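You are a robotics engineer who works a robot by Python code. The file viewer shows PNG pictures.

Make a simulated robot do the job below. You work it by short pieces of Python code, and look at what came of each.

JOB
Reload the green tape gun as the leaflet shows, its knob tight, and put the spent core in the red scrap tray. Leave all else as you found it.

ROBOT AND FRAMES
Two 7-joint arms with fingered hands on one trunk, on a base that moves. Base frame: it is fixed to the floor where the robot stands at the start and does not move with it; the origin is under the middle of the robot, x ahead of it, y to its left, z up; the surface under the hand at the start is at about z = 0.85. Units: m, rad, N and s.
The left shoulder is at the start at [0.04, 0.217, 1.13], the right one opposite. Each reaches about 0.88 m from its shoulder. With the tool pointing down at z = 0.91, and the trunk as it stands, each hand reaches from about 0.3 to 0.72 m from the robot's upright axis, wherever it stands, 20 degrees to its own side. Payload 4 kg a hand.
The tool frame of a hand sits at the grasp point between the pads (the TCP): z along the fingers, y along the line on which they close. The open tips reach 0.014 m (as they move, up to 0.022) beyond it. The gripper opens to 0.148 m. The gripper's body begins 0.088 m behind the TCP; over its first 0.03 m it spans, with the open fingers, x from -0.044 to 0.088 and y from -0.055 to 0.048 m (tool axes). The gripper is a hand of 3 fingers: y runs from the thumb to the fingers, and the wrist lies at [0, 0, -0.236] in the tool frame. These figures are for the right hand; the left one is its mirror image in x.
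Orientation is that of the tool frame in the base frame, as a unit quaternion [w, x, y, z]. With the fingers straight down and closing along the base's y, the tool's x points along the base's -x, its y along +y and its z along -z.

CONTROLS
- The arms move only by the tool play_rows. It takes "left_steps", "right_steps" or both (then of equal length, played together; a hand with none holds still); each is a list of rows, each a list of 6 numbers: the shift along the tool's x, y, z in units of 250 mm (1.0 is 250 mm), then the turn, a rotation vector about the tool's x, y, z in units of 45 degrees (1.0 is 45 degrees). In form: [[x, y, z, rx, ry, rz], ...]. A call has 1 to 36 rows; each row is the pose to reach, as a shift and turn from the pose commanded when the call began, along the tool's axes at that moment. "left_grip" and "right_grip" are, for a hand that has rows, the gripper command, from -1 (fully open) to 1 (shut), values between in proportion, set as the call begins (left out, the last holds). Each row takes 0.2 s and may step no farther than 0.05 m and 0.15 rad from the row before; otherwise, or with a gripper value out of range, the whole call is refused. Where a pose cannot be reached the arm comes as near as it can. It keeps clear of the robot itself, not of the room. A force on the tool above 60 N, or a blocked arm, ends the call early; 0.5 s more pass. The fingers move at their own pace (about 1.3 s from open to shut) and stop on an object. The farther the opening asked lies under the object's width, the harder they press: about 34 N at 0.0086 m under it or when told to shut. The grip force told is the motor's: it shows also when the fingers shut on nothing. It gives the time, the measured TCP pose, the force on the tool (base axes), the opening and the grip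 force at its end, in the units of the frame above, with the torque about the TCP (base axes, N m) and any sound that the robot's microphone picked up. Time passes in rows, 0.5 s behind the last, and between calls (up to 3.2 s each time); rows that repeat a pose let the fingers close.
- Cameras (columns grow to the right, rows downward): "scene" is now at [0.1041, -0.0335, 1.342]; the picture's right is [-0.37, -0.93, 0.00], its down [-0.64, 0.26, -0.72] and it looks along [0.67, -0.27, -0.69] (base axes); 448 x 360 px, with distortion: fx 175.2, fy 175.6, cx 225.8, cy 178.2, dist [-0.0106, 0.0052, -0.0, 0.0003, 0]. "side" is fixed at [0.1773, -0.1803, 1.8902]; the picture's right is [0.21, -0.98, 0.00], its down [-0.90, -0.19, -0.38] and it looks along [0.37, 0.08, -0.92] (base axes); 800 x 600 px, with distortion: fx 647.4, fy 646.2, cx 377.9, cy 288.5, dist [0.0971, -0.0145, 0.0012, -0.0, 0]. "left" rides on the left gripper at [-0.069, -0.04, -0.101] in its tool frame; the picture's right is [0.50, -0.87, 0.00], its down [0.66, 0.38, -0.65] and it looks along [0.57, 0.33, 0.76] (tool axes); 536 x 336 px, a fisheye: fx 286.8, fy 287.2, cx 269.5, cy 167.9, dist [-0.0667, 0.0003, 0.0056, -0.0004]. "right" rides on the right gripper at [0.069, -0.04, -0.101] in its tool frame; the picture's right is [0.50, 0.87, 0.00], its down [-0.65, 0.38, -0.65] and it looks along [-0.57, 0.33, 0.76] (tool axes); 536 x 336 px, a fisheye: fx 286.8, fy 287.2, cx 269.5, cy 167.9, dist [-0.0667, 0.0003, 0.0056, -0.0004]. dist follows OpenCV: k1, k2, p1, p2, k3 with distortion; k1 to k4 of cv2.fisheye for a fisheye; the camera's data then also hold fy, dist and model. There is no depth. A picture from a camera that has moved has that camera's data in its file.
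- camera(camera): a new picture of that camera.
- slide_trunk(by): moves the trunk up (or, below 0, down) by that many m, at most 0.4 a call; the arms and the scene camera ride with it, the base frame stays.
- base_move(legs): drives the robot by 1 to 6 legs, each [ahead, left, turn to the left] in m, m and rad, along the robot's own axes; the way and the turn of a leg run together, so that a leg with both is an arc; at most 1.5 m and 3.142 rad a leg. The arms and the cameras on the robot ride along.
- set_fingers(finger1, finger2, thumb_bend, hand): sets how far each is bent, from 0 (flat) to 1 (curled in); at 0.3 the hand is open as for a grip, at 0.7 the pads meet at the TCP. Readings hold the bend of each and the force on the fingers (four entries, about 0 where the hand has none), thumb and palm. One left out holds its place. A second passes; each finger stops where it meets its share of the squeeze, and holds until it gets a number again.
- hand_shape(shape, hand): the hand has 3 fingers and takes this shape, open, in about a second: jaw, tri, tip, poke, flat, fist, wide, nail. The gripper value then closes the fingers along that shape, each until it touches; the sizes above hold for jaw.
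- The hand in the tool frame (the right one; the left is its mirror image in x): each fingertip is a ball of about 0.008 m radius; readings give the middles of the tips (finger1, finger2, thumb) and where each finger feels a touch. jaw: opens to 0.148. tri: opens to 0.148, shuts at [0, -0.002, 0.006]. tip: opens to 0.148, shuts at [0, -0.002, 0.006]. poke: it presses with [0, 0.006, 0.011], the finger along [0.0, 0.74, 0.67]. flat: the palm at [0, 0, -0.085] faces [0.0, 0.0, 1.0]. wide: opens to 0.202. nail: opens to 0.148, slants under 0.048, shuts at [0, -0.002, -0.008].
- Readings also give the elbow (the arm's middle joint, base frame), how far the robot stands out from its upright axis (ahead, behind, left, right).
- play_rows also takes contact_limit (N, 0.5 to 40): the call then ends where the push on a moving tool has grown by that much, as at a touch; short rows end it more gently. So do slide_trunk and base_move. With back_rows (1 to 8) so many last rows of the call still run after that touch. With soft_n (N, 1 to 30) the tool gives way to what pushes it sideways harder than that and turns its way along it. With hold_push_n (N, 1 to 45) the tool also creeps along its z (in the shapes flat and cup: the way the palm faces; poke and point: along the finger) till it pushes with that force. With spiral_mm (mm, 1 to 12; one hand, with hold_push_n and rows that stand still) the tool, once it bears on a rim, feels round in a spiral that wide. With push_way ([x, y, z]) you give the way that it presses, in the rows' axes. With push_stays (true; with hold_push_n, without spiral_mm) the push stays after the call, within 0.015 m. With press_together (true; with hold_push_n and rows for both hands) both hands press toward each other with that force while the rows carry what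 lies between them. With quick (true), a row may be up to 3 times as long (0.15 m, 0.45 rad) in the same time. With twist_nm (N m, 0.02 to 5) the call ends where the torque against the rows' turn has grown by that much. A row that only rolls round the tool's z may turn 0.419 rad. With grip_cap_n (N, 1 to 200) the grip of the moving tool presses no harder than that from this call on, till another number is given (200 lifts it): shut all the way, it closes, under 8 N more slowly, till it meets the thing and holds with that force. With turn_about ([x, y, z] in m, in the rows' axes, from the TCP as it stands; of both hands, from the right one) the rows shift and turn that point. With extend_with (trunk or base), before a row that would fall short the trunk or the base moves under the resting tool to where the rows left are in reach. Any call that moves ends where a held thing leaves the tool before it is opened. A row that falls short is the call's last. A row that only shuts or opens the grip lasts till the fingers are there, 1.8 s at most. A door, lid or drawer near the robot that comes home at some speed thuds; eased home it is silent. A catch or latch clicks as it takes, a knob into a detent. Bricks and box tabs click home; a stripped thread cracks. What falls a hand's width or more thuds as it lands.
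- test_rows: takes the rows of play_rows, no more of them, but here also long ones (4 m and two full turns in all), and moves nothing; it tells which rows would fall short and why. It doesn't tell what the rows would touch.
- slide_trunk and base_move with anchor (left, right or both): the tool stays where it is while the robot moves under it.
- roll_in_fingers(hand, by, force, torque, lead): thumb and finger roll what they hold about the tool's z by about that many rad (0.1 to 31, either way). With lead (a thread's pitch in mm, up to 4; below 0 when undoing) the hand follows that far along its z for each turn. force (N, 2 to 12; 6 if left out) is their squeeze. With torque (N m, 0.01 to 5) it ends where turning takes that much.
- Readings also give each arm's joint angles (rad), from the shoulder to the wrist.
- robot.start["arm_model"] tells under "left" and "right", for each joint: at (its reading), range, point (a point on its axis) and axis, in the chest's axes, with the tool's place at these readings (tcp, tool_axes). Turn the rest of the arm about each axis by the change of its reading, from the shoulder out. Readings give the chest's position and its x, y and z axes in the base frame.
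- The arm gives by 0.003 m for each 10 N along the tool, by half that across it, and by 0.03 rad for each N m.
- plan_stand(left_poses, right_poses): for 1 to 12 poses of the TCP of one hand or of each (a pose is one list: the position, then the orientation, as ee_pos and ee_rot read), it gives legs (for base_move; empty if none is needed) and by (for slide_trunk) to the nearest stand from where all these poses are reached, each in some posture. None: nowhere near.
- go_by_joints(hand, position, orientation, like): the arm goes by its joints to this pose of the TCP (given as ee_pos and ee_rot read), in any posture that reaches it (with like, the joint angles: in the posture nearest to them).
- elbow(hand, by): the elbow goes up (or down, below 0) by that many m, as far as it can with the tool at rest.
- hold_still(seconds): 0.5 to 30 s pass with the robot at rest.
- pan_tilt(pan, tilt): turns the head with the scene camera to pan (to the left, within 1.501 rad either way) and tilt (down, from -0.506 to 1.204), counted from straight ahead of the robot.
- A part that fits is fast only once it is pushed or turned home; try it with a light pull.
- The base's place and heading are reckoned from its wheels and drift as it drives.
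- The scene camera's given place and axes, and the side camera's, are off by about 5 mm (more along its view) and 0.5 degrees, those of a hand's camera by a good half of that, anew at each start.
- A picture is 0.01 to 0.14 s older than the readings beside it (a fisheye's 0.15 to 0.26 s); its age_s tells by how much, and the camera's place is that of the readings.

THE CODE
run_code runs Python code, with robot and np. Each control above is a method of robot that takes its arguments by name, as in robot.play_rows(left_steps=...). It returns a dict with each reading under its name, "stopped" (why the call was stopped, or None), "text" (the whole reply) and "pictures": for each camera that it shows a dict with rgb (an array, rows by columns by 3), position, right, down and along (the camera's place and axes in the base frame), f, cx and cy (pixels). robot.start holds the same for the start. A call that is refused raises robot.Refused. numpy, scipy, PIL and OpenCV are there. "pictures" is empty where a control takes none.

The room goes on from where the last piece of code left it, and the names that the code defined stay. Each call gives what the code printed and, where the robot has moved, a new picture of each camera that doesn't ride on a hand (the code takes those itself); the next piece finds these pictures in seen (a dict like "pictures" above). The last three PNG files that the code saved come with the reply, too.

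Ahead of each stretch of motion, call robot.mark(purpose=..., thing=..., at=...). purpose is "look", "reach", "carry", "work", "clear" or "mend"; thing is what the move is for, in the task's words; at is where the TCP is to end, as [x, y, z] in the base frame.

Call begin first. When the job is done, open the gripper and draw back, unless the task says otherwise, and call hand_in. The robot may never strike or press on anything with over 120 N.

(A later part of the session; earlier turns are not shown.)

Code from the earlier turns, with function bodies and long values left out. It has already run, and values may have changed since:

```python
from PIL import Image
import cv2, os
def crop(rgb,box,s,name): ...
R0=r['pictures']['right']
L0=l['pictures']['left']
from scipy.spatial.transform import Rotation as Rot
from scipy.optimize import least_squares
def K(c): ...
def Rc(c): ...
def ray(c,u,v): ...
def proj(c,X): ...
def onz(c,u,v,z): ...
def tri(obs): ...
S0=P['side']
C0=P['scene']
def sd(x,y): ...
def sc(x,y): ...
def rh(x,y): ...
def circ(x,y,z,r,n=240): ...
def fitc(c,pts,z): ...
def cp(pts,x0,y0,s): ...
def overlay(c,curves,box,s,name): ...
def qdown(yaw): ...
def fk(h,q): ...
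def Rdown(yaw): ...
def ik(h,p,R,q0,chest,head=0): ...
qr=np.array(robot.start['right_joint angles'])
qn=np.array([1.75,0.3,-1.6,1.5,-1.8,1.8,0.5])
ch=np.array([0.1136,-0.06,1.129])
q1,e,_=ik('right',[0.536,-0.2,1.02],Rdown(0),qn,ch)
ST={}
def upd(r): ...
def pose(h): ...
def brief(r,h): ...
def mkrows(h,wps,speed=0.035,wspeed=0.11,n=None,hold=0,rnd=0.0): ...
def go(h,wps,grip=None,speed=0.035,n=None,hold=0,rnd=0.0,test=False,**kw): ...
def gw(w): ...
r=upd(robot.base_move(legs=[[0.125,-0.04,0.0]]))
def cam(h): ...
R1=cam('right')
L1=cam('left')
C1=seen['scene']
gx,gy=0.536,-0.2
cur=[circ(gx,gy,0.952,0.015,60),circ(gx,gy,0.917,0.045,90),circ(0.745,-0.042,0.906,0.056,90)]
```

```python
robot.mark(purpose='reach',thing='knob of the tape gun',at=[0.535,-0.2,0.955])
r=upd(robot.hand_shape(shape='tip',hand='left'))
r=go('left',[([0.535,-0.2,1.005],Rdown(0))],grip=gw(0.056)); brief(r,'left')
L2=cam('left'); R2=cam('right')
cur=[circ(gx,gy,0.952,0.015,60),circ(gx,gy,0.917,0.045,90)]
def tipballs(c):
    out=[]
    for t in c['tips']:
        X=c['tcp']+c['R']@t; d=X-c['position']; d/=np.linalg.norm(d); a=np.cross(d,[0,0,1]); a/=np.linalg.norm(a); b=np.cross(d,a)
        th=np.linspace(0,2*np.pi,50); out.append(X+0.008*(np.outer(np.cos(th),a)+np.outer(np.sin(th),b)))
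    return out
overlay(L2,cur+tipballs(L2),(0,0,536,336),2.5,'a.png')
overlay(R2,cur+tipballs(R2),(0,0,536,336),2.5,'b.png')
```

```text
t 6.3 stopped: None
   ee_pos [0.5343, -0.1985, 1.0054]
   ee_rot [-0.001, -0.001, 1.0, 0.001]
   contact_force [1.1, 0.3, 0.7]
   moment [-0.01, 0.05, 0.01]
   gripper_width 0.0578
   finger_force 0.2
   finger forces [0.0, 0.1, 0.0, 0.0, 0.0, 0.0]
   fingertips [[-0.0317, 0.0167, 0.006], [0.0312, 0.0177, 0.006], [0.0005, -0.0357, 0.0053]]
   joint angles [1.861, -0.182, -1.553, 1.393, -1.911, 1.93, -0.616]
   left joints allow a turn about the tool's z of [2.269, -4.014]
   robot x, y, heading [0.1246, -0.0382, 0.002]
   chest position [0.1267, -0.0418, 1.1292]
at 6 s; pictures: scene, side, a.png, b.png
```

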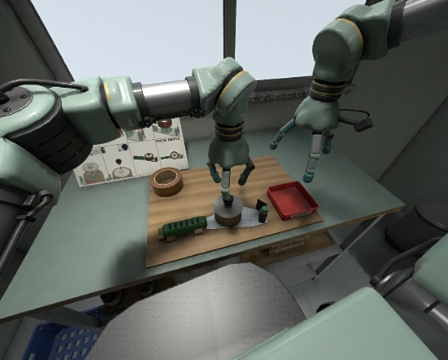

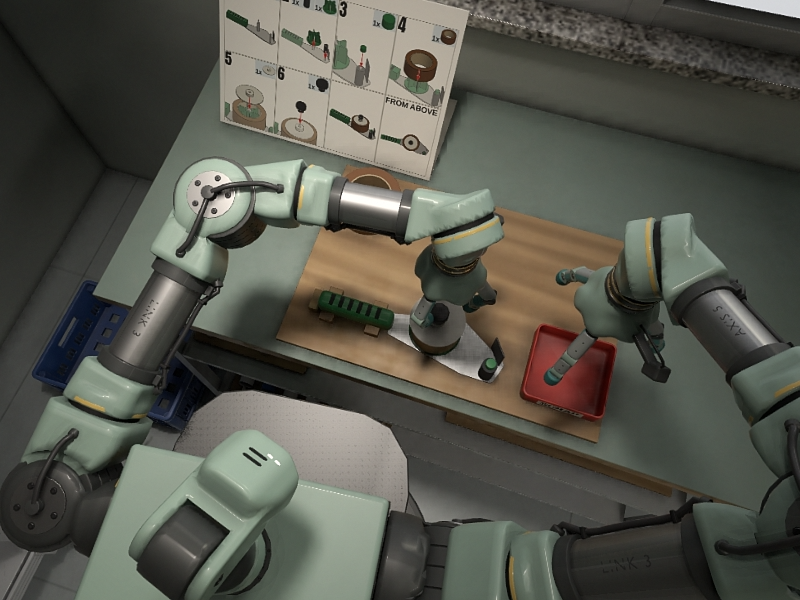

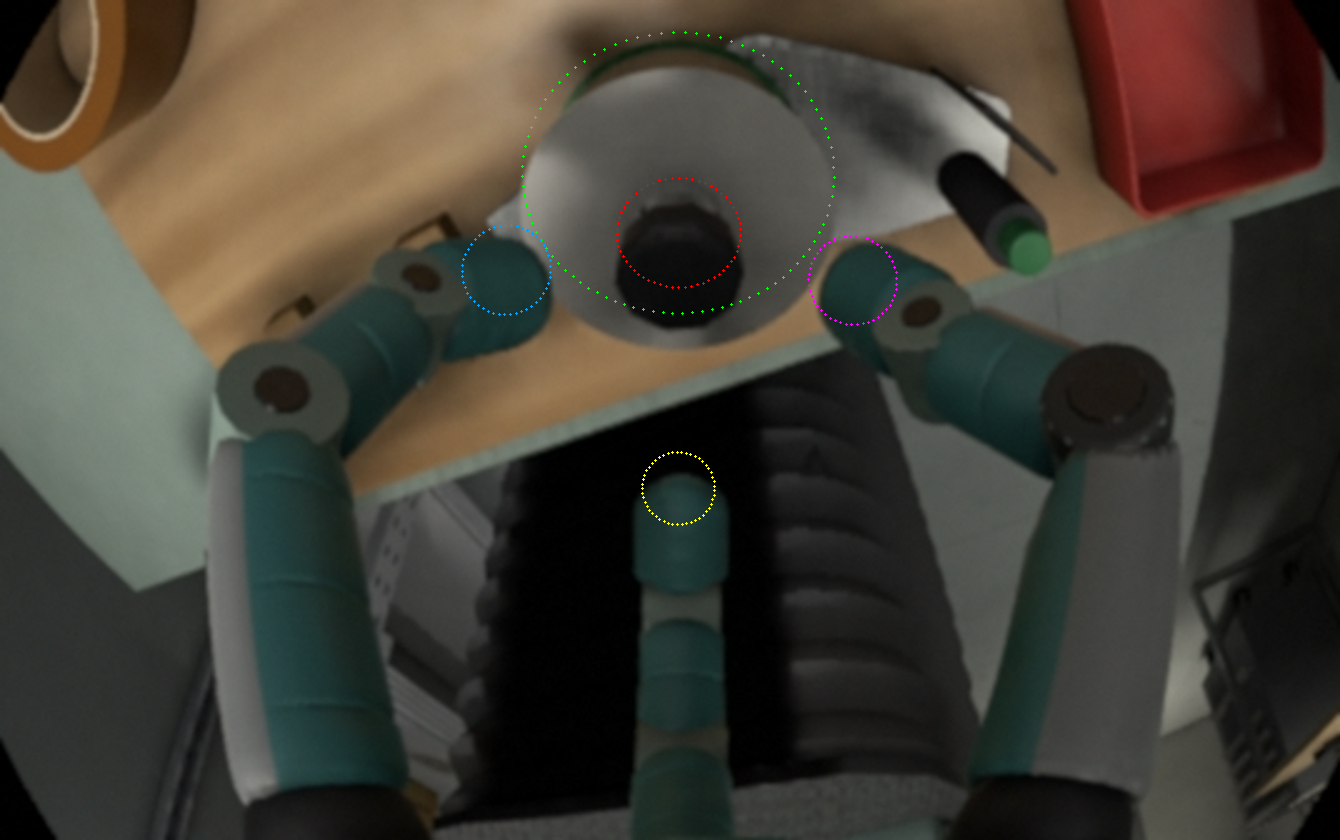

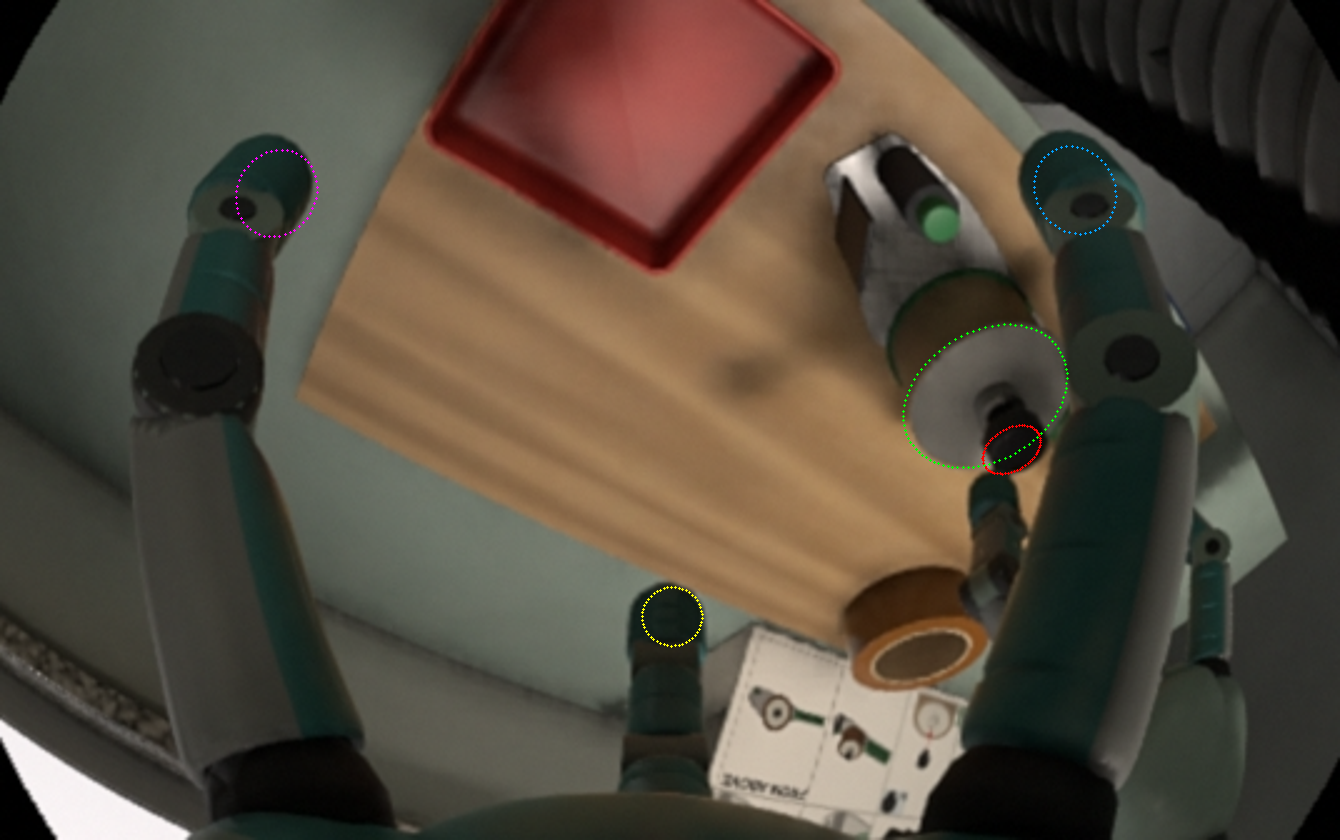

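```python
from scipy.ndimage import map_coordinates, gaussian_filter
def edgepts(c,X,srch=3.0,minc=6,sig=0.7,sel=None):
    """subpixel edge points near the projection of closed curve X"""
    uv=proj(c,X); t=np.roll(uv,-1,0)-np.roll(uv,1,0); t/=np.linalg.norm(t,axis=1)[:,None]; n=np.c_[t[:,1],-t[:,0]]
    im=[gaussian_filter(c['rgb'][...,k].astype(float),sig) for k in range(3)]
    ss=np.arange(-srch,srch+.01,0.1); out=[]
    H,W=im[0].shape
    for i,(p,nn) in enumerate(zip(uv,n)):
        if sel is not None and not sel(p): continue
        if not(srch+1<p[0]<W-srch-2 and srch+1<p[1]<H-srch-2): continue
        Q=p+np.outer(ss,nn)
        g=np.sqrt(sum((map_coordinates(I,[Q[:,1]+.5*nn[1],Q[:,0]+.5*nn[0]],order=1)-map_coordinates(I,[Q[:,1]-.5*nn[1],Q[:,0]-.5*nn[0]],order=1))**2 for I in im))
        j=g.argmax()
        if 3<j<len(ss)-4 and g[j]>minc:
            w=np.clip(g-0.7*g[j],0,None)*(np.abs(ss-ss[j])<1.3); out.append(p+nn*(w@ss/w.sum()))
    return np.array(out)
def refine(c,x,y,z,r,srch=3.0,it=3,**kw):
    for k in range(it):
        E=edgepts(c,circ(x,y,z,r,90),srch=srch if k==0 else 2.0,**kw)
        X=np.array([onz(c,u,v,z) for u,v in E])[:,:2]
        f=least_squares(lambda p:np.hypot(*(X-p[:2]).T)-p[2],[x,y,r],loss='cauchy',f_scale=0.0004); x,y,r=f.x
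    keep=np.abs(f.fun)<max(0.0007,1.5*np.median(np.abs(f.fun)))
    return f.x,E[keep]
def showpts(c,E,box,s,name):
    im=np.array(Image.fromarray(c['rgb']).crop(box).resize((int((box[2]-box[0])*s),int((box[3]-box[1])*s)),Image.BICUBIC))
    for p in (np.array(E)+.5-np.array(box[:2]))*s: cv2.circle(im,(int(p[0]),int(p[1])),2,(255,0,0),-1)
    Image.fromarray(im).save(name)
ED={}
for nm,c in [('S0',S0),('C0',C0),('C1',C1),('R0',R0),('R1',R1)]:
    p,E=refine(c,0.536,-0.2,0.917,0.045,srch=3); ED[nm]=E; print(nm,p,len(E))
for nm,c,(u,v) in [('L1',L1,(1082/2.5,40/2.5)),('L2',L2,(680/2.5,215/2.5))]:
    X=onz(c,u,v,0.917); p,E=refine(c,X[0],X[1],0.917,0.046,srch=4,minc=3); ED[nm]=E; print(nm,p,len(E))
showpts(L2,ED['L2'],(170,0,450,170),5,'a.png'); showpts(L1,ED['L1'],(340,0,536,70),7,'b.png'); showpts(R1,ED['R1'],(310,40,450,200),6,'c.png')
```

```text
S0 [ 0.538  -0.1996  0.045 ] 84
C0 [ 0.5322 -0.2044  0.0457] 53
C1 [ 0.5306 -0.2024  0.0457] 70
R0 [ 0.5354 -0.1989  0.0457] 77
R1 [ 0.5329 -0.1971  0.0455] 66
L1 [ 0.5232 -0.1985  0.0467] 46
L2 [ 0.5255 -0.1938  0.0468] 78
at 6 s; pictures: a.png, b.png, c.png
```

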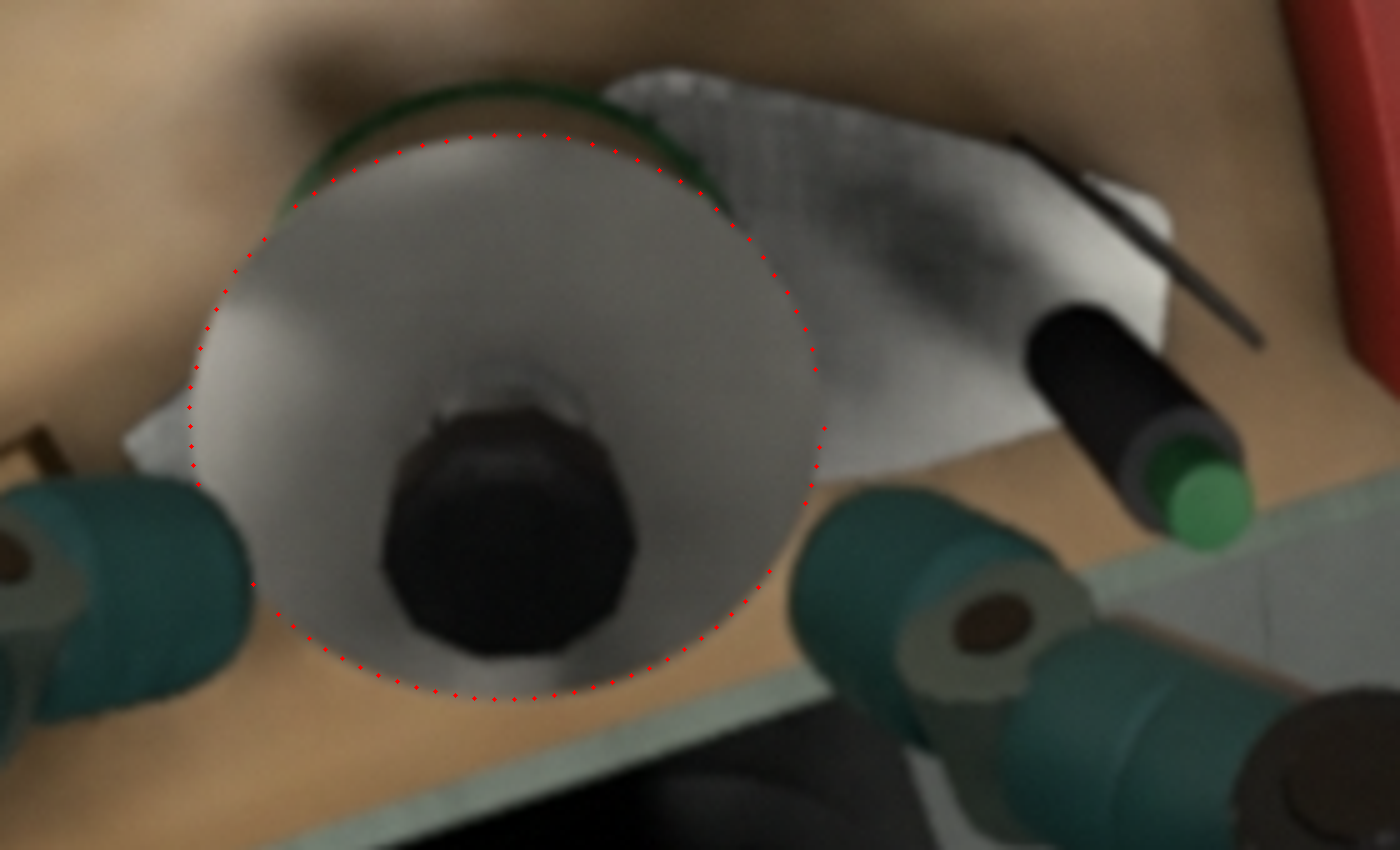

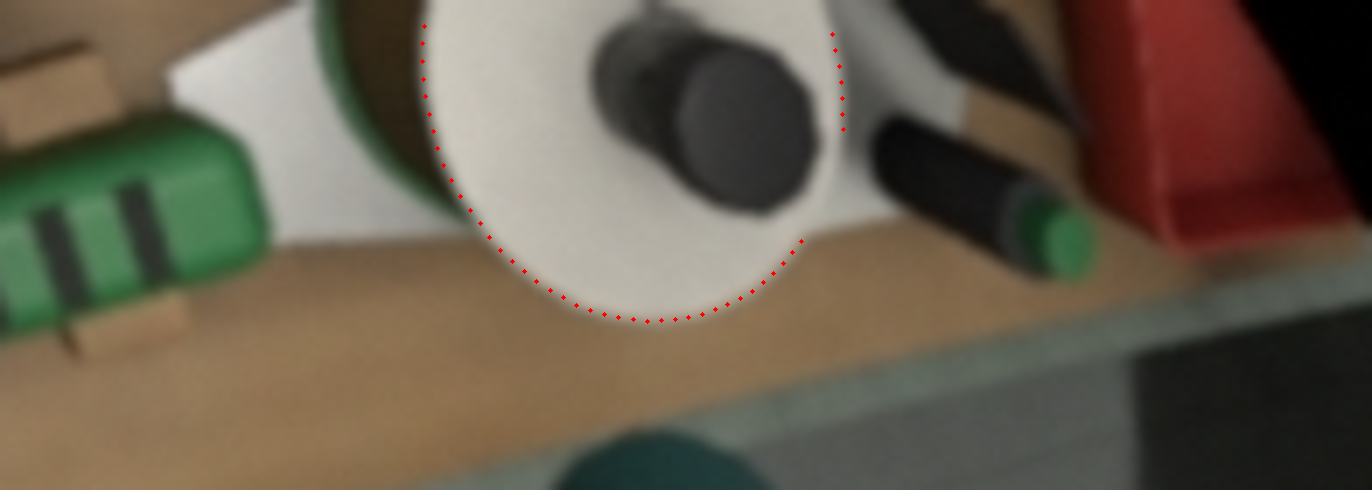

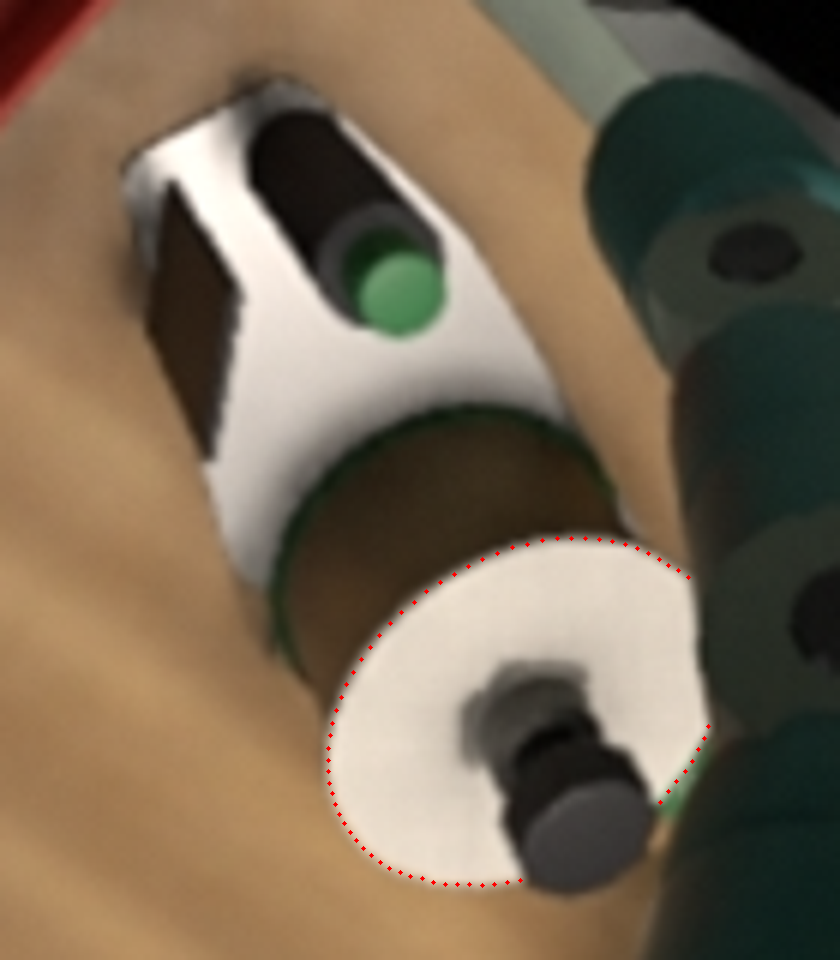

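```python
def adj(c,d,drift=None):
    """camera with mount offset d (3 shift in camera axes, 3 turn); drift: (dx,dy,dth) of the frame"""
    c2=dict(c); M=Rc(c); c2['position']=c['position']+M.T@d[:3]; M2=(M.T@Rot.from_rotvec(d[3:]).as_matrix()).T
    if drift is not None:
        Rz=Rot.from_euler('z',drift[2]).as_matrix(); c2['position']=Rz@c2['position']+[drift[0],drift[1],0]; M2=M2@Rz.T
    c2['right'],c2['down'],c2['along']=M2; return c2
def toolcam(h):
    s=1 if h=='right' else -1
    c=dict(R1 if h=='right' else L1); p,R=c['tcp'],c['R']
    c['position']=np.array([0.069*s,-0.04,-0.101])
    a=np.array([-0.567*s,0.3274,0.7559]); rt=np.array([0.5,0.866*s,0]); c['along']=a; c['right']=rt; c['down']=np.cross(a,rt)
    return c
for h,c in (('right',R1),('left',L1),('left',L2),('right',R2)):
    print(h,c['R'].T@(c['position']-c['tcp']),c['R'].T@c['along'],c['R'].T@c['right'])
VW={'S0':(S0,'side',0),'C0':(C0,'scene',0),'C1':(C1,'scene',1),'R0':(R0,'right',0),'R1':(R1,'right',1),'L0':(L0,'left',0),'L1':(L1,'left',1),'L2':(L2,'left',1)}
def px(x0,y0,s,x,y): return (x0+x/s-.5,y0+y/s-.5)
PT={'cap':{'S0':sd(1005,517)[1:],'C0':sc(982,537)[1:],'R0':px(250,130,6,157,172),'R1':px(310,40,6,401,294),'L1':px(340,0,7,1066,241),'L2':px(170,0,5,1210,504)},
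'knob':{'S0':px(390,280,10,493,320),'R0':px(250,130,6,400,606),'R1':px(310,40,6,590,838),'L1':px(340,0,7,748,130),'L2':px(170,0,5,510,553)},
'bl1':{'S0':sd(1035,388)[1:],'R0':px(250,130,6,22,292),'R1':px(310,40,6,210,460),'L2':px(170,0,5,1017,138)},
'bl2':{'S0':sd(1073,485)[1:],'R1':px(310,40,6,243,295),'L2':px(170,0,5,1260,345)},
'bnl':{'S0':(277,338),'L0':px(0,0,2.5,632,72),'L1':px(0,0,2.5,680,281),'C0':sc(486,770)[1:]},
'bfr':{'S0':(636,245),'R1':px(0,0,2.5,298,397),'C0':sc(1033,354)[1:]},
'tnl':{'S0':(93,295),'L0':px(0,0,2.5,296,287),'L1':px(0,0,2.5,317,449),'L2':px(0,0,2.5,137,591),'R1':px(0,0,2.5,1285,538),'R0':px(0,0,2.5,1203,598)}}
# finger axle caps (open jaw): right picture left/right finger, left picture right/left finger
AX={'d':[((237,208),(1089,205)),((1113,233),(254,229))],'p':[((198,358),(1131,358)),((1150,397),(214,390))]}
TCr,TCl=toolcam('right'),toolcam('left')
nrm=np.array([0.5,0.866,0]); 
def mir(X): return X-2*nrm*(X@nrm)
names=list(PT); cams=['side','scene','right','left']
def unpack(x):
    D={k:x[6*i:6*i+6] for i,k in enumerate(cams)}; dr=x[24:27]; disc=x[27:31]; ax=x[31:37].reshape(2,3); pts={k:x[37+3*i:40+3*i] for i,k in enumerate(names)}
    return D,dr,disc,ax,pts
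def views(D,dr): return {k:adj(c,D[m],dr if (s==0) else None) for k,(c,m,s) in VW.items()}
def circres(c,E,x,y,z,r):
    if '_rays' not in c: pass
    X=np.array([c['position']+d*(z-c['position'][2])/d[2] for d in E@Rc(c)])
    return (np.hypot(X[:,0]-x,X[:,1]-y)-r)/np.linalg.norm(X-c['position'],axis=1)*c['f']
def camrays(c,E): return np.array([Rc(c)@ray(c,u,v) for u,v in E])
EDr={k:camrays(VW[k][0],E[::2]) for k,E in ED.items()}
def res(x):
    D,dr,disc,ax,pts=unpack(x); V=views(D,dr); o=[]
    for k in cams:
        s=(0.005,0.0087) if k in('side','scene') else (0.0028,0.005)
        o+=list(D[k][:3]/s[0]/np.array([.7,.7,1.2]))+list(D[k][3:]/s[1]/.7)
    o+=list(dr/[0.002,0.002,0.003])
    for n in names:
        for v,uv in PT[n].items(): o+=list((proj(V[v],pts[n])[0]-uv)/(0.6 if n in('cap','knob') else 1.0))
    for v,E in EDr.items(): o+=list(circres(V[v],E,*disc)/(0.3*np.sqrt(len(E)/4)))
    cr,cl=adj(TCr,D['right']),adj(TCl,D['left'])
    for i,k in enumerate('dp'):
        (a,b),(c_,d_)=AX[k]; A=ax[i]; B=mir(A); m=np.array([-1,1,1])
        for cc,X,uv in ((cr,A,a),(cr,B,b),(cl,A*m,c_),(cl,B*m,d_)): o+=list((proj(cc,X)[0]-px(0,0,2.5,*uv))/0.7)
    o+=list((pts['knob'][:2]-disc[:2])/0.0007)
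    return np.array(o)
x0=np.zeros(37+3*len(names)); x0[27:31]=[0.533,-0.198,0.92,0.045]
x0[31:34]=TCr['position']+ray(TCr,237/2.5,208/2.5)*0.11; x0[34:37]=TCr['position']+ray(TCr,198/2.5,358/2.5)*0.08
for i,n in enumerate(names): x0[37+3*i:40+3*i]=tri([(VW[v][0],*uv) for v,uv in PT[n].items()])[0]
f=least_squares(res,x0,loss='soft_l1',x_scale=0.001); D,dr,disc,ax,pts=unpack(f.x)
print(D,dr,'\ndisc',disc,ax,pts,f.cost)
print(np.sqrt(np.diag(np.linalg.inv(f.jac.T@f.jac)))[27:31])
V=views(D,dr)
for n in names: print(n,{v:np.round(proj(V[v],pts[n])[0]-uv,1) for v,uv in PT[n].items()})
L2a=adj(L2,D['left']); R1a=adj(R1,D['right'])
cur=[circ(*pts['knob'],0.015,60),circ(*disc,90)]
overlay(L2a,cur+tipballs(L2a),(130,0,410,250),4,'a.png')
overlay(R1a,cur+tipballs(R1a),(0,0,536,336),2.5,'b.png')
```

```text
right [ 0.0674 -0.0405 -0.0988] [-0.567   0.3254  0.7568] [0.4988 0.8667 0.0011]
left [-0.0693 -0.0385 -0.105 ] [0.5646 0.3275 0.7576] [ 0.5009 -0.8655  0.0008]
left [-0.0682 -0.0388 -0.1036] [0.5659 0.3269 0.7569] [ 0.5004 -0.8658 -0.0001]
right [ 0.0688 -0.0392 -0.1004] [-0.5676  0.3251  0.7565] [0.4993 0.8664 0.0024]
{'side': array([-0.0004,  0.001 , -0.0068, -0.0015, -0.0037,  0.0004]), 'scene': array([-0.0042,  0.0002,  0.0001,  0.0013, -0.0055, -0.0001]), 'right': array([0.0019, 0.0019, 0.0003, 0.    , 0.0045, 0.0002]), 'left': array([-0.0014, -0.0021,  0.0007,  0.0102, -0.0012, -0.0073])} [-0.0015  0.0015  0.0002] 
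disc [ 0.5316 -0.1949  0.9201  0.0453] [[-0.0034 -0.0849  0.0006]
 [-0.0046 -0.0715 -0.0353]] {'cap': array([ 0.4769, -0.288 ,  0.9255]), 'knob': array([ 0.5314, -0.1952,  0.954 ]), 'bl1': array([ 0.5333, -0.2852,  0.8983]), 'bl2': array([ 0.4945, -0.307 ,  0.9176]), 'bnl': array([0.4634, 0.0624, 0.8616]), 'bfr': array([ 0.7623, -0.5092,  0.8613]), 'tnl': array([0.479 , 0.3897, 0.8496])} 67.16098472332577
[0.0006 0.0004 0.0023 0.0002]
cap {'S0': array([ 0.4, -0. ]), 'C0': array([0.1, 0.1]), 'R0': array([-0.3, -0.1]), 'R1': array([0.1, 0.1]), 'L1': array([0.3, 0.3]), 'L2': array([-0.6,  0. ])}
knob {'S0': array([0.3, 0.6]), 'R0': array([0.5, 0.2]), 'R1': array([0., 0.]), 'L1': array([ 0.1, -0.2]), 'L2': array([-0.3, -0.1])}
bl1 {'S0': array([-4.9, -3.1]), 'R0': array([ 0.6, -2.6]), 'R1': array([-5.2,  0.7]), 'L2': array([0.6, 0.4])}
bl2 {'S0': array([-0.2, -0.4]), 'R1': array([-0.5, -0.2]), 'L2': array([-0.1,  0.4])}
bnl {'S0': array([-1.5,  0.3]), 'L0': array([-0.4, -0.7]), 'L1': array([0.7, 0.1]), 'C0': array([ 0.5, -0.3])}
bfr {'S0': array([-0.2,  0.1]), 'R1': array([-0.3, -0.1]), 'C0': array([-0.6, -0.5])}
tnl {'S0': array([ 0.3, -0.4]), 'L0': array([-21.4,  12.1]), 'L1': array([ 1.3, -0.4]), 'L2': array([ 0.3, -0.7]), 'R1': array([ 0.7, -0. ]), 'R0': array([-0.3, -0.3])}
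at 6 s; pictures: a.png, b.png
```

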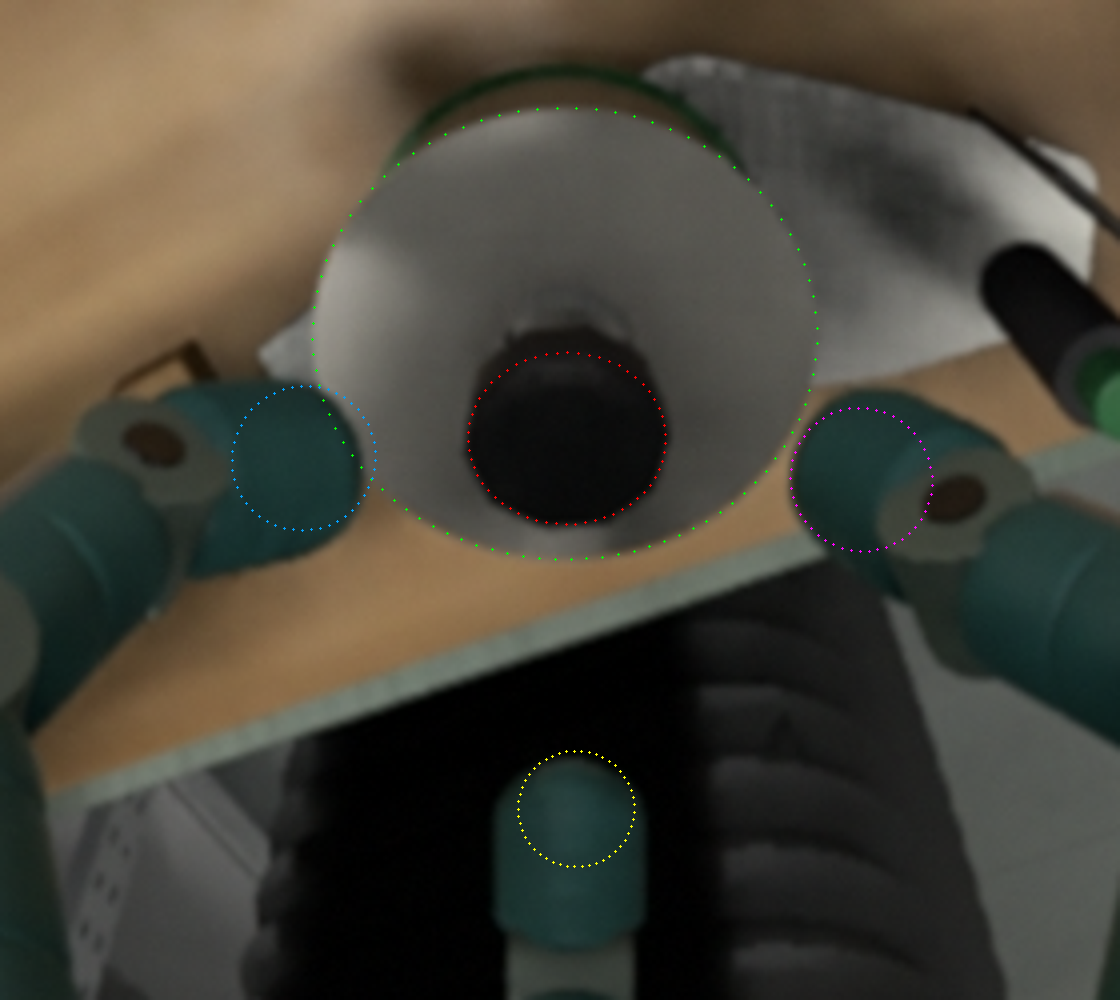

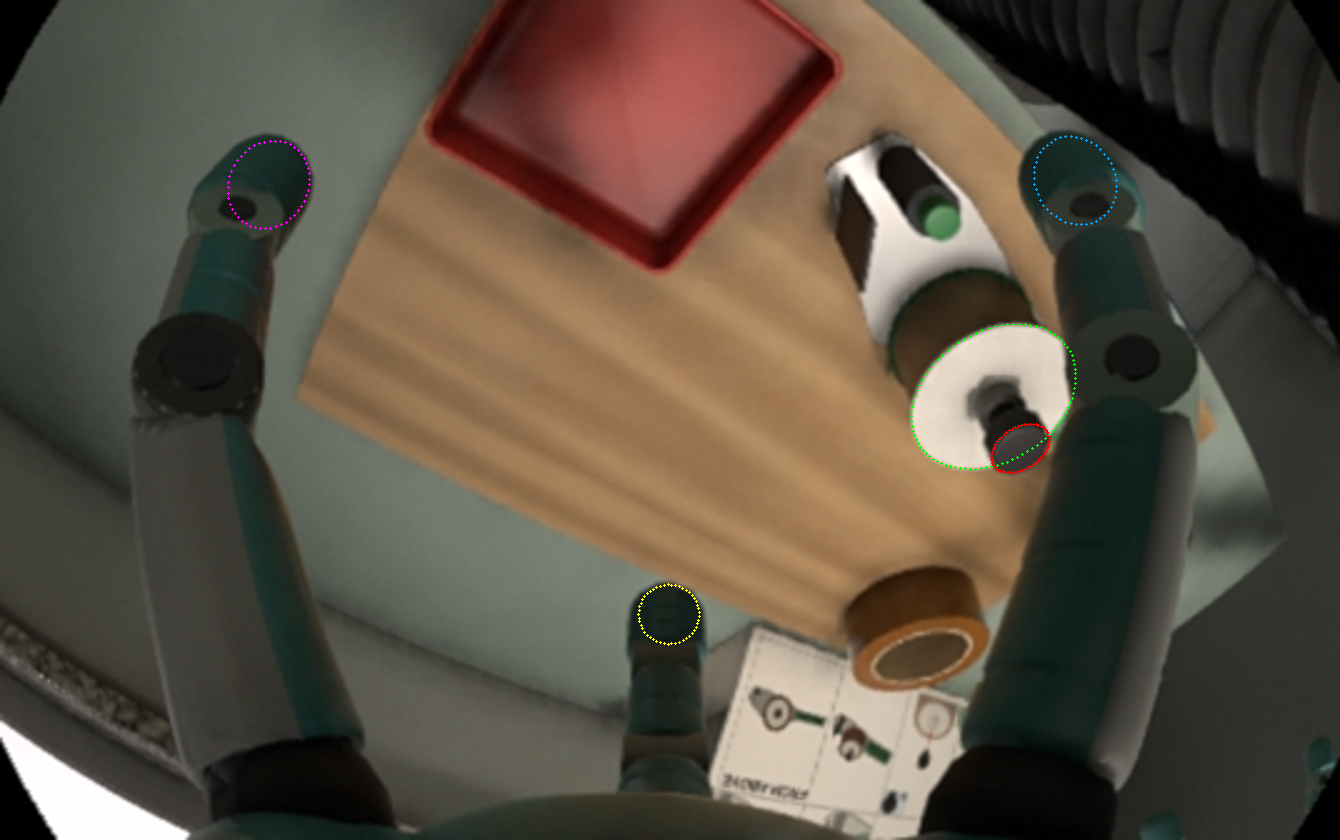

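```python
gx,gy=0.5315,-0.195
robot.mark(purpose='reach',thing='knob of the tape gun',at=[gx,gy,0.953])
r=go('left',[([gx,gy,0.953],Rdown(0))],grip=gw(0.046),speed=0.016); brief(r,'left')
L3=cam('left'); R3=cam('right')
L3a=adj(L3,D['left']); R3a=adj(R3,D['right'])
print(L3['R'].T@(L3['position']-L3['tcp']))
cur=[circ(*pts['knob'],0.015,60),circ(*disc,90)]
overlay(L3a,cur+tipballs(L3a),(130,20,410,270),4,'a.png')
L3r=dict(L3); L3r['position']=R3a['position']
overlay(R3a,cur+tipballs(L3r),(340,110,460,230),8,'b.png')
```

```text
t 7.8 stopped: None
   ee_pos [0.5319, -0.1947, 0.9535]
   ee_rot [0.002, 0.0, 1.0, 0.0]
   contact_force [-0.3, 0.0, 0.4]
   moment [0.04, -0.03, 0.02]
   gripper_width 0.0452
   finger_force 0.1
   finger forces [0.0, 0.0, 0.0, 0.0, 0.0, 0.1]
   fingertips [[-0.0264, 0.0149, 0.007], [0.0268, 0.0149, 0.0063], [-0.0004, -0.0312, 0.0069]]
   joint angles [1.765, -0.164, -1.602, 1.471, -1.967, 1.847, -0.525]
   left joints allow a turn about the tool's z of [2.443, -4.014]
   robot x, y, heading [0.1246, -0.0382, 0.002]
   chest position [0.1268, -0.0418, 1.1292]
[-0.0693 -0.0372 -0.1027]
at 8 s; pictures: scene, side, a.png, b.png
```

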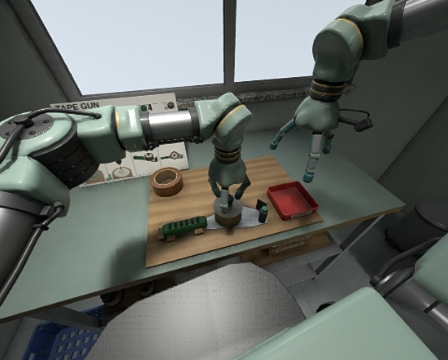

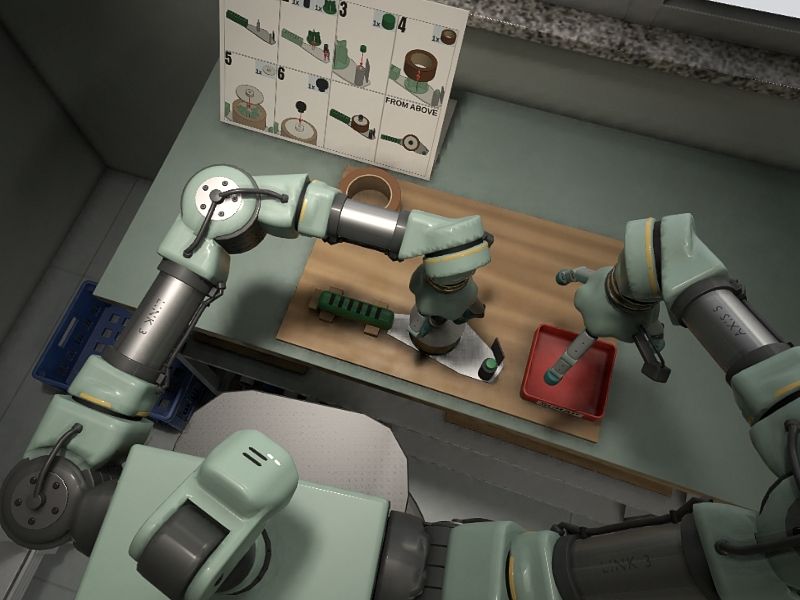

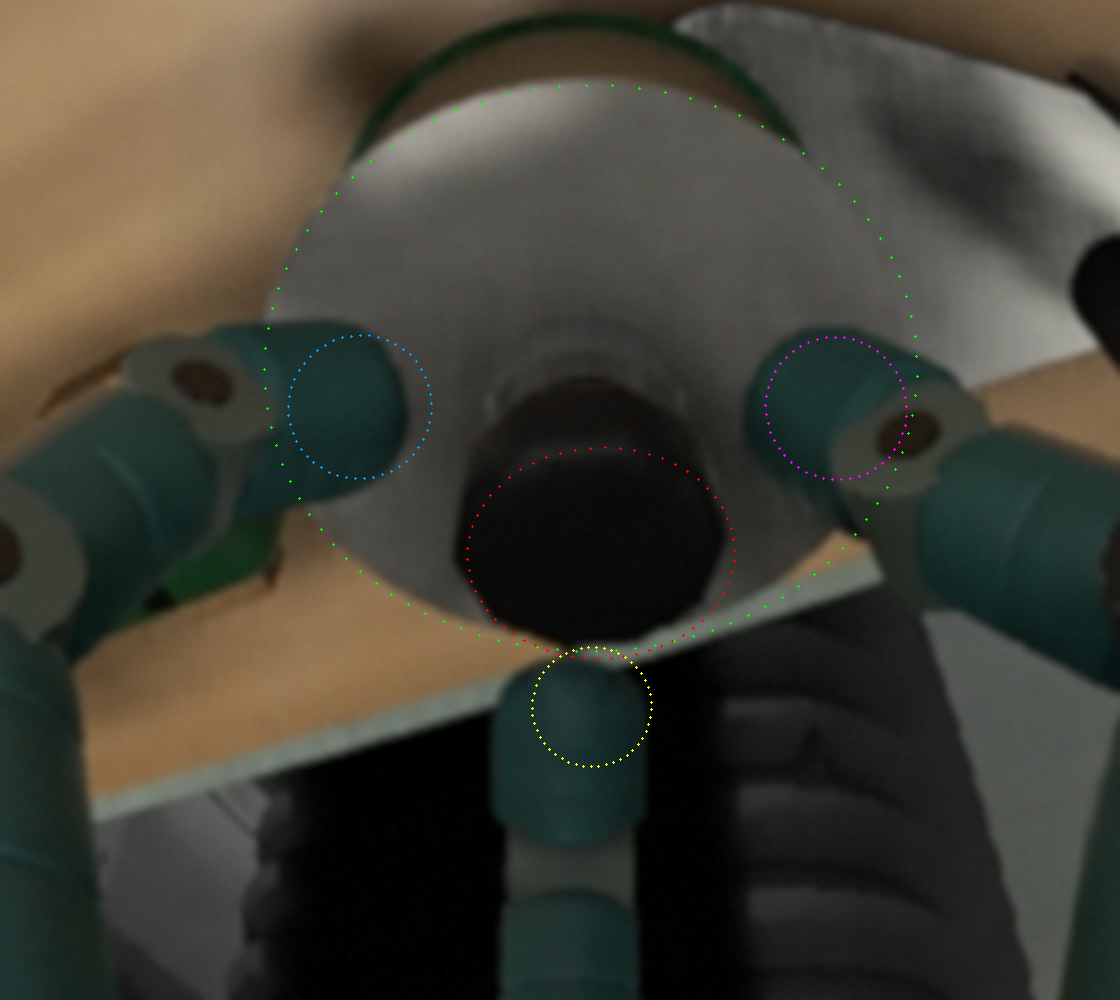

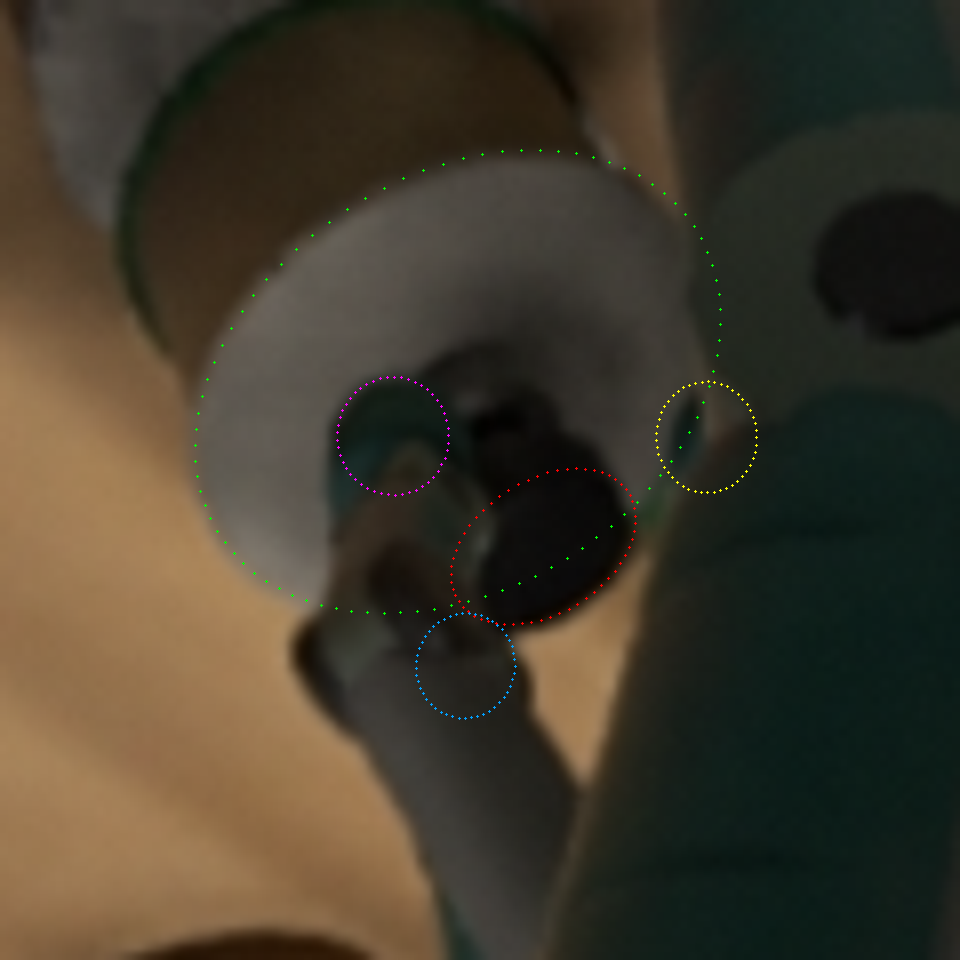

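```python
def tcam(c,h):
    t=adj(toolcam(h),D[h]); t['rgb']=c['rgb']; t['tcp']=np.zeros(3); t['R']=np.eye(3); t['tips']=c['tips']; return t
T3=tcam(L3,'left'); T2=tcam(L2,'left')
for T,nm in ((T3,'L3'),(T2,'L2')):
    for z in ((0.030,0.0335,0.037) if nm=='L3' else (0.082,0.0855,0.089)):
        p,E=refine(T,0.0,0.0 if nm=='L3' else 0.003,z,0.0453,srch=6,minc=2.5); print(nm,z,p,len(E))
kt=cp([(455,560),(480,610),(560,645),(640,642),(705,605),(727,540),(590,447)],130,20,4)
for z in (-0.004,-0.001,0.002): print(z,fitc(T3,kt,z))
p,E=refine(T3,0,0,0.0335,0.0453,srch=6,minc=2.5)
overlay(T3,[circ(p[0],p[1],-0.0005,0.015,60),circ(p[0],p[1],0.0335,p[2],90)]+tipballs(T3)+[circ(p[0],p[1],0.012,0.015,60),circ(p[0],p[1],0.025,0.012,60)],(130,20,410,270),4,'a.png')
```

```text
L3 0.03 [-0.0017 -0.0018  0.045 ] 37
L3 0.0335 [ 0.0006 -0.0024  0.0462] 40
L3 0.037 [-0.0001 -0.0018  0.0451] 61
L2 0.082 [-0.0003  0.0011  0.0439] 78
L2 0.0855 [0.001  0.0019 0.0447] 78
L2 0.089 [0.0024 0.0027 0.0456] 78
-0.004 (array([-0.0039, -0.0044,  0.0141]), np.float64(0.0006443991448281811))
-0.001 (array([-0.0018, -0.0033,  0.0145]), np.float64(0.0006647193863920254))
0.002 (array([ 0.0003, -0.0022,  0.015 ]), np.float64(0.0006850395156740696))
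at 8 s; pictures: a.png
```

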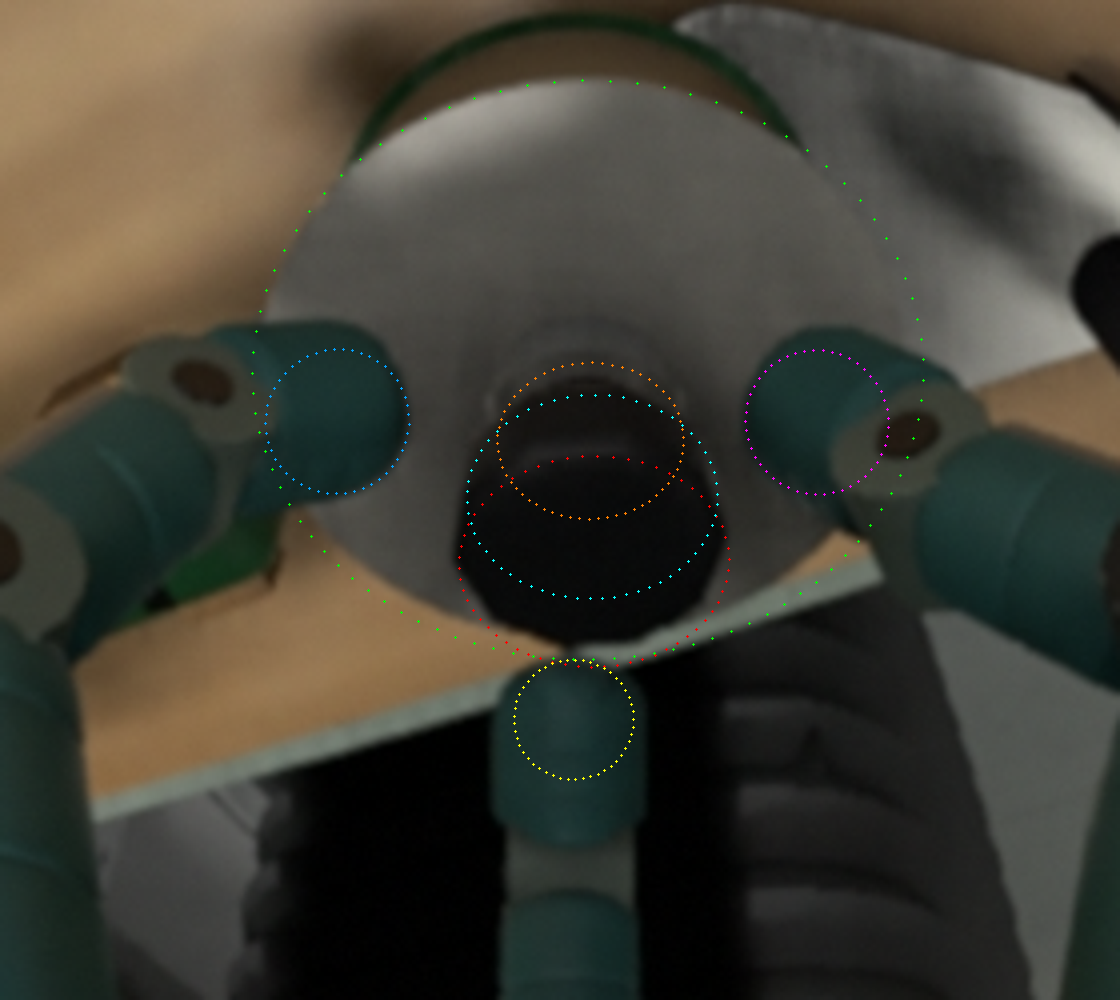

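```python
p,R=pose('left')
robot.mark(purpose='reach',thing='knob of the tape gun',at=[0.532,-0.1965,0.9515])
r=go('left',[(p+R@np.array([-0.0001,-0.0018,0.002]),Rdown(0))],grip=1,n=1,hold=4,grip_cap_n=8); brief(r,'left')
def tipc(h):
    t=np.array(ST[h+'_fingertips']); f=least_squares(lambda p:np.hypot(*(t[:,:2]-p[:2]).T)-p[2],[0,0,0.02]).x
    p,R=pose(h); c=np.r_[f[:2],t[:,2].mean()]; return c,f[2]-0.008,p+R@c
print(tipc('left'))
L4=cam('left'); T4=tcam(L4,'left')
overlay(T4,tipballs(T4),(130,20,410,270),4,'a.png')
print(r['text'])
```

```text
t 9.1 stopped: None
   ee_pos [0.5312, -0.1971, 0.9505]
   ee_rot [0.002, -0.001, 1.0, 0.001]
   contact_force [1.3, 1.3, -0.8]
   moment [0.02, 0.0, 0.01]
   gripper_width 0.0287
   finger_force 4.5
   finger forces [6.3, 5.2, 0.0, 0.0, 4.4, 0.0]
   fingertips [[-0.0186, 0.011, 0.0053], [0.0182, 0.0104, 0.0057], [0.0006, -0.0215, 0.0049]]
   joint angles [1.759, -0.173, -1.606, 1.464, -1.969, 1.843, -0.525]
   left joints allow a turn about the tool's z of [2.443, -4.014]
   robot x, y, heading [0.1246, -0.0382, 0.002]
   chest position [0.127, -0.0415, 1.1292]
(array([-0.0004, -0.0002,  0.0053]), np.float64(0.013366553527241823), array([ 0.5316, -0.1972,  0.9452]))
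t: 9.1
left_ee_pos: [0.5312, -0.1971, 0.9505]
left_ee_rot: [0.002, -0.001, 1.0, 0.001]
left_contact_force: [1.3, 1.3, -0.8]
left_mean force: [0.58, 0.77, 0.63]
left_moment: [0.02, 0.0, 0.01]
left_gripper_width: 0.0287
left_finger_force: 4.5
left_shape: tip
left_bend: [0.63, 0.63, 0.62]
left_finger forces: [6.3, 5.2, 0.0, 0.0, 4.4, 0.0]
left_fingertips: [[-0.0186, 0.011, 0.0053], [0.0182, 0.0104, 0.0057], [0.0006, -0.0215, 0.0049]]
left_touch: [[-0.0138, 0.0062, 0.0058], [0.0133, 0.0073, 0.0056], [0.0006, -0.0156, 0.0071]]
left_joint angles: [1.759, -0.173, -1.606, 1.464, -1.969, 1.843, -0.525]
left_elbow: [0.5124, 0.0851, 1.1968]
right_ee_pos: [0.5054, -0.3954, 1.0663]
right_ee_rot: [-0.001, -0.001, 1.0, 0.001]
right_contact_force: [0.6, 0.7, 0.6]
right_mean force: [-0.1, 0.22, -0.19]
right_moment: [0.02, -0.03, -0.01]
right_gripper_width: 0.1477
right_finger_force: 0.1
right_shape: jaw
right_bend: [0.3, 0.3, 0.3]
right_finger forces: [0.1, 0.0, 0.1, 0.0, 0.0, 0.1]
right_fingertips: [[0.0715, 0.041, 0.0058], [-0.0714, 0.0406, 0.0061], [-0.0003, -0.0818, 0.0061]]
right_joint angles: [-0.234, 2.4, 0.225, 2.004, -1.243, 1.403, 1.656]
right_elbow: [0.2541, -0.4974, 1.3914]
left joints allow a turn about the tool's z of: [2.443, -4.014]
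trunk travel left (down, up): [-0.3, 0.206]
robot x, y, heading: [0.1246, -0.0382, 0.002]
stands out: [0.502, 0.276, 0.278, 0.541]
chest position: [0.127, -0.0415, 1.1292]
chest axes: [[1.0, 0.0015, -0.0041], [-0.0015, 1.0, 0.0019], [0.0041, -0.0019, 1.0]]
head pan, tilt: [-0.384, 0.759]
at 9 s; pictures: scene, side, a.png
```

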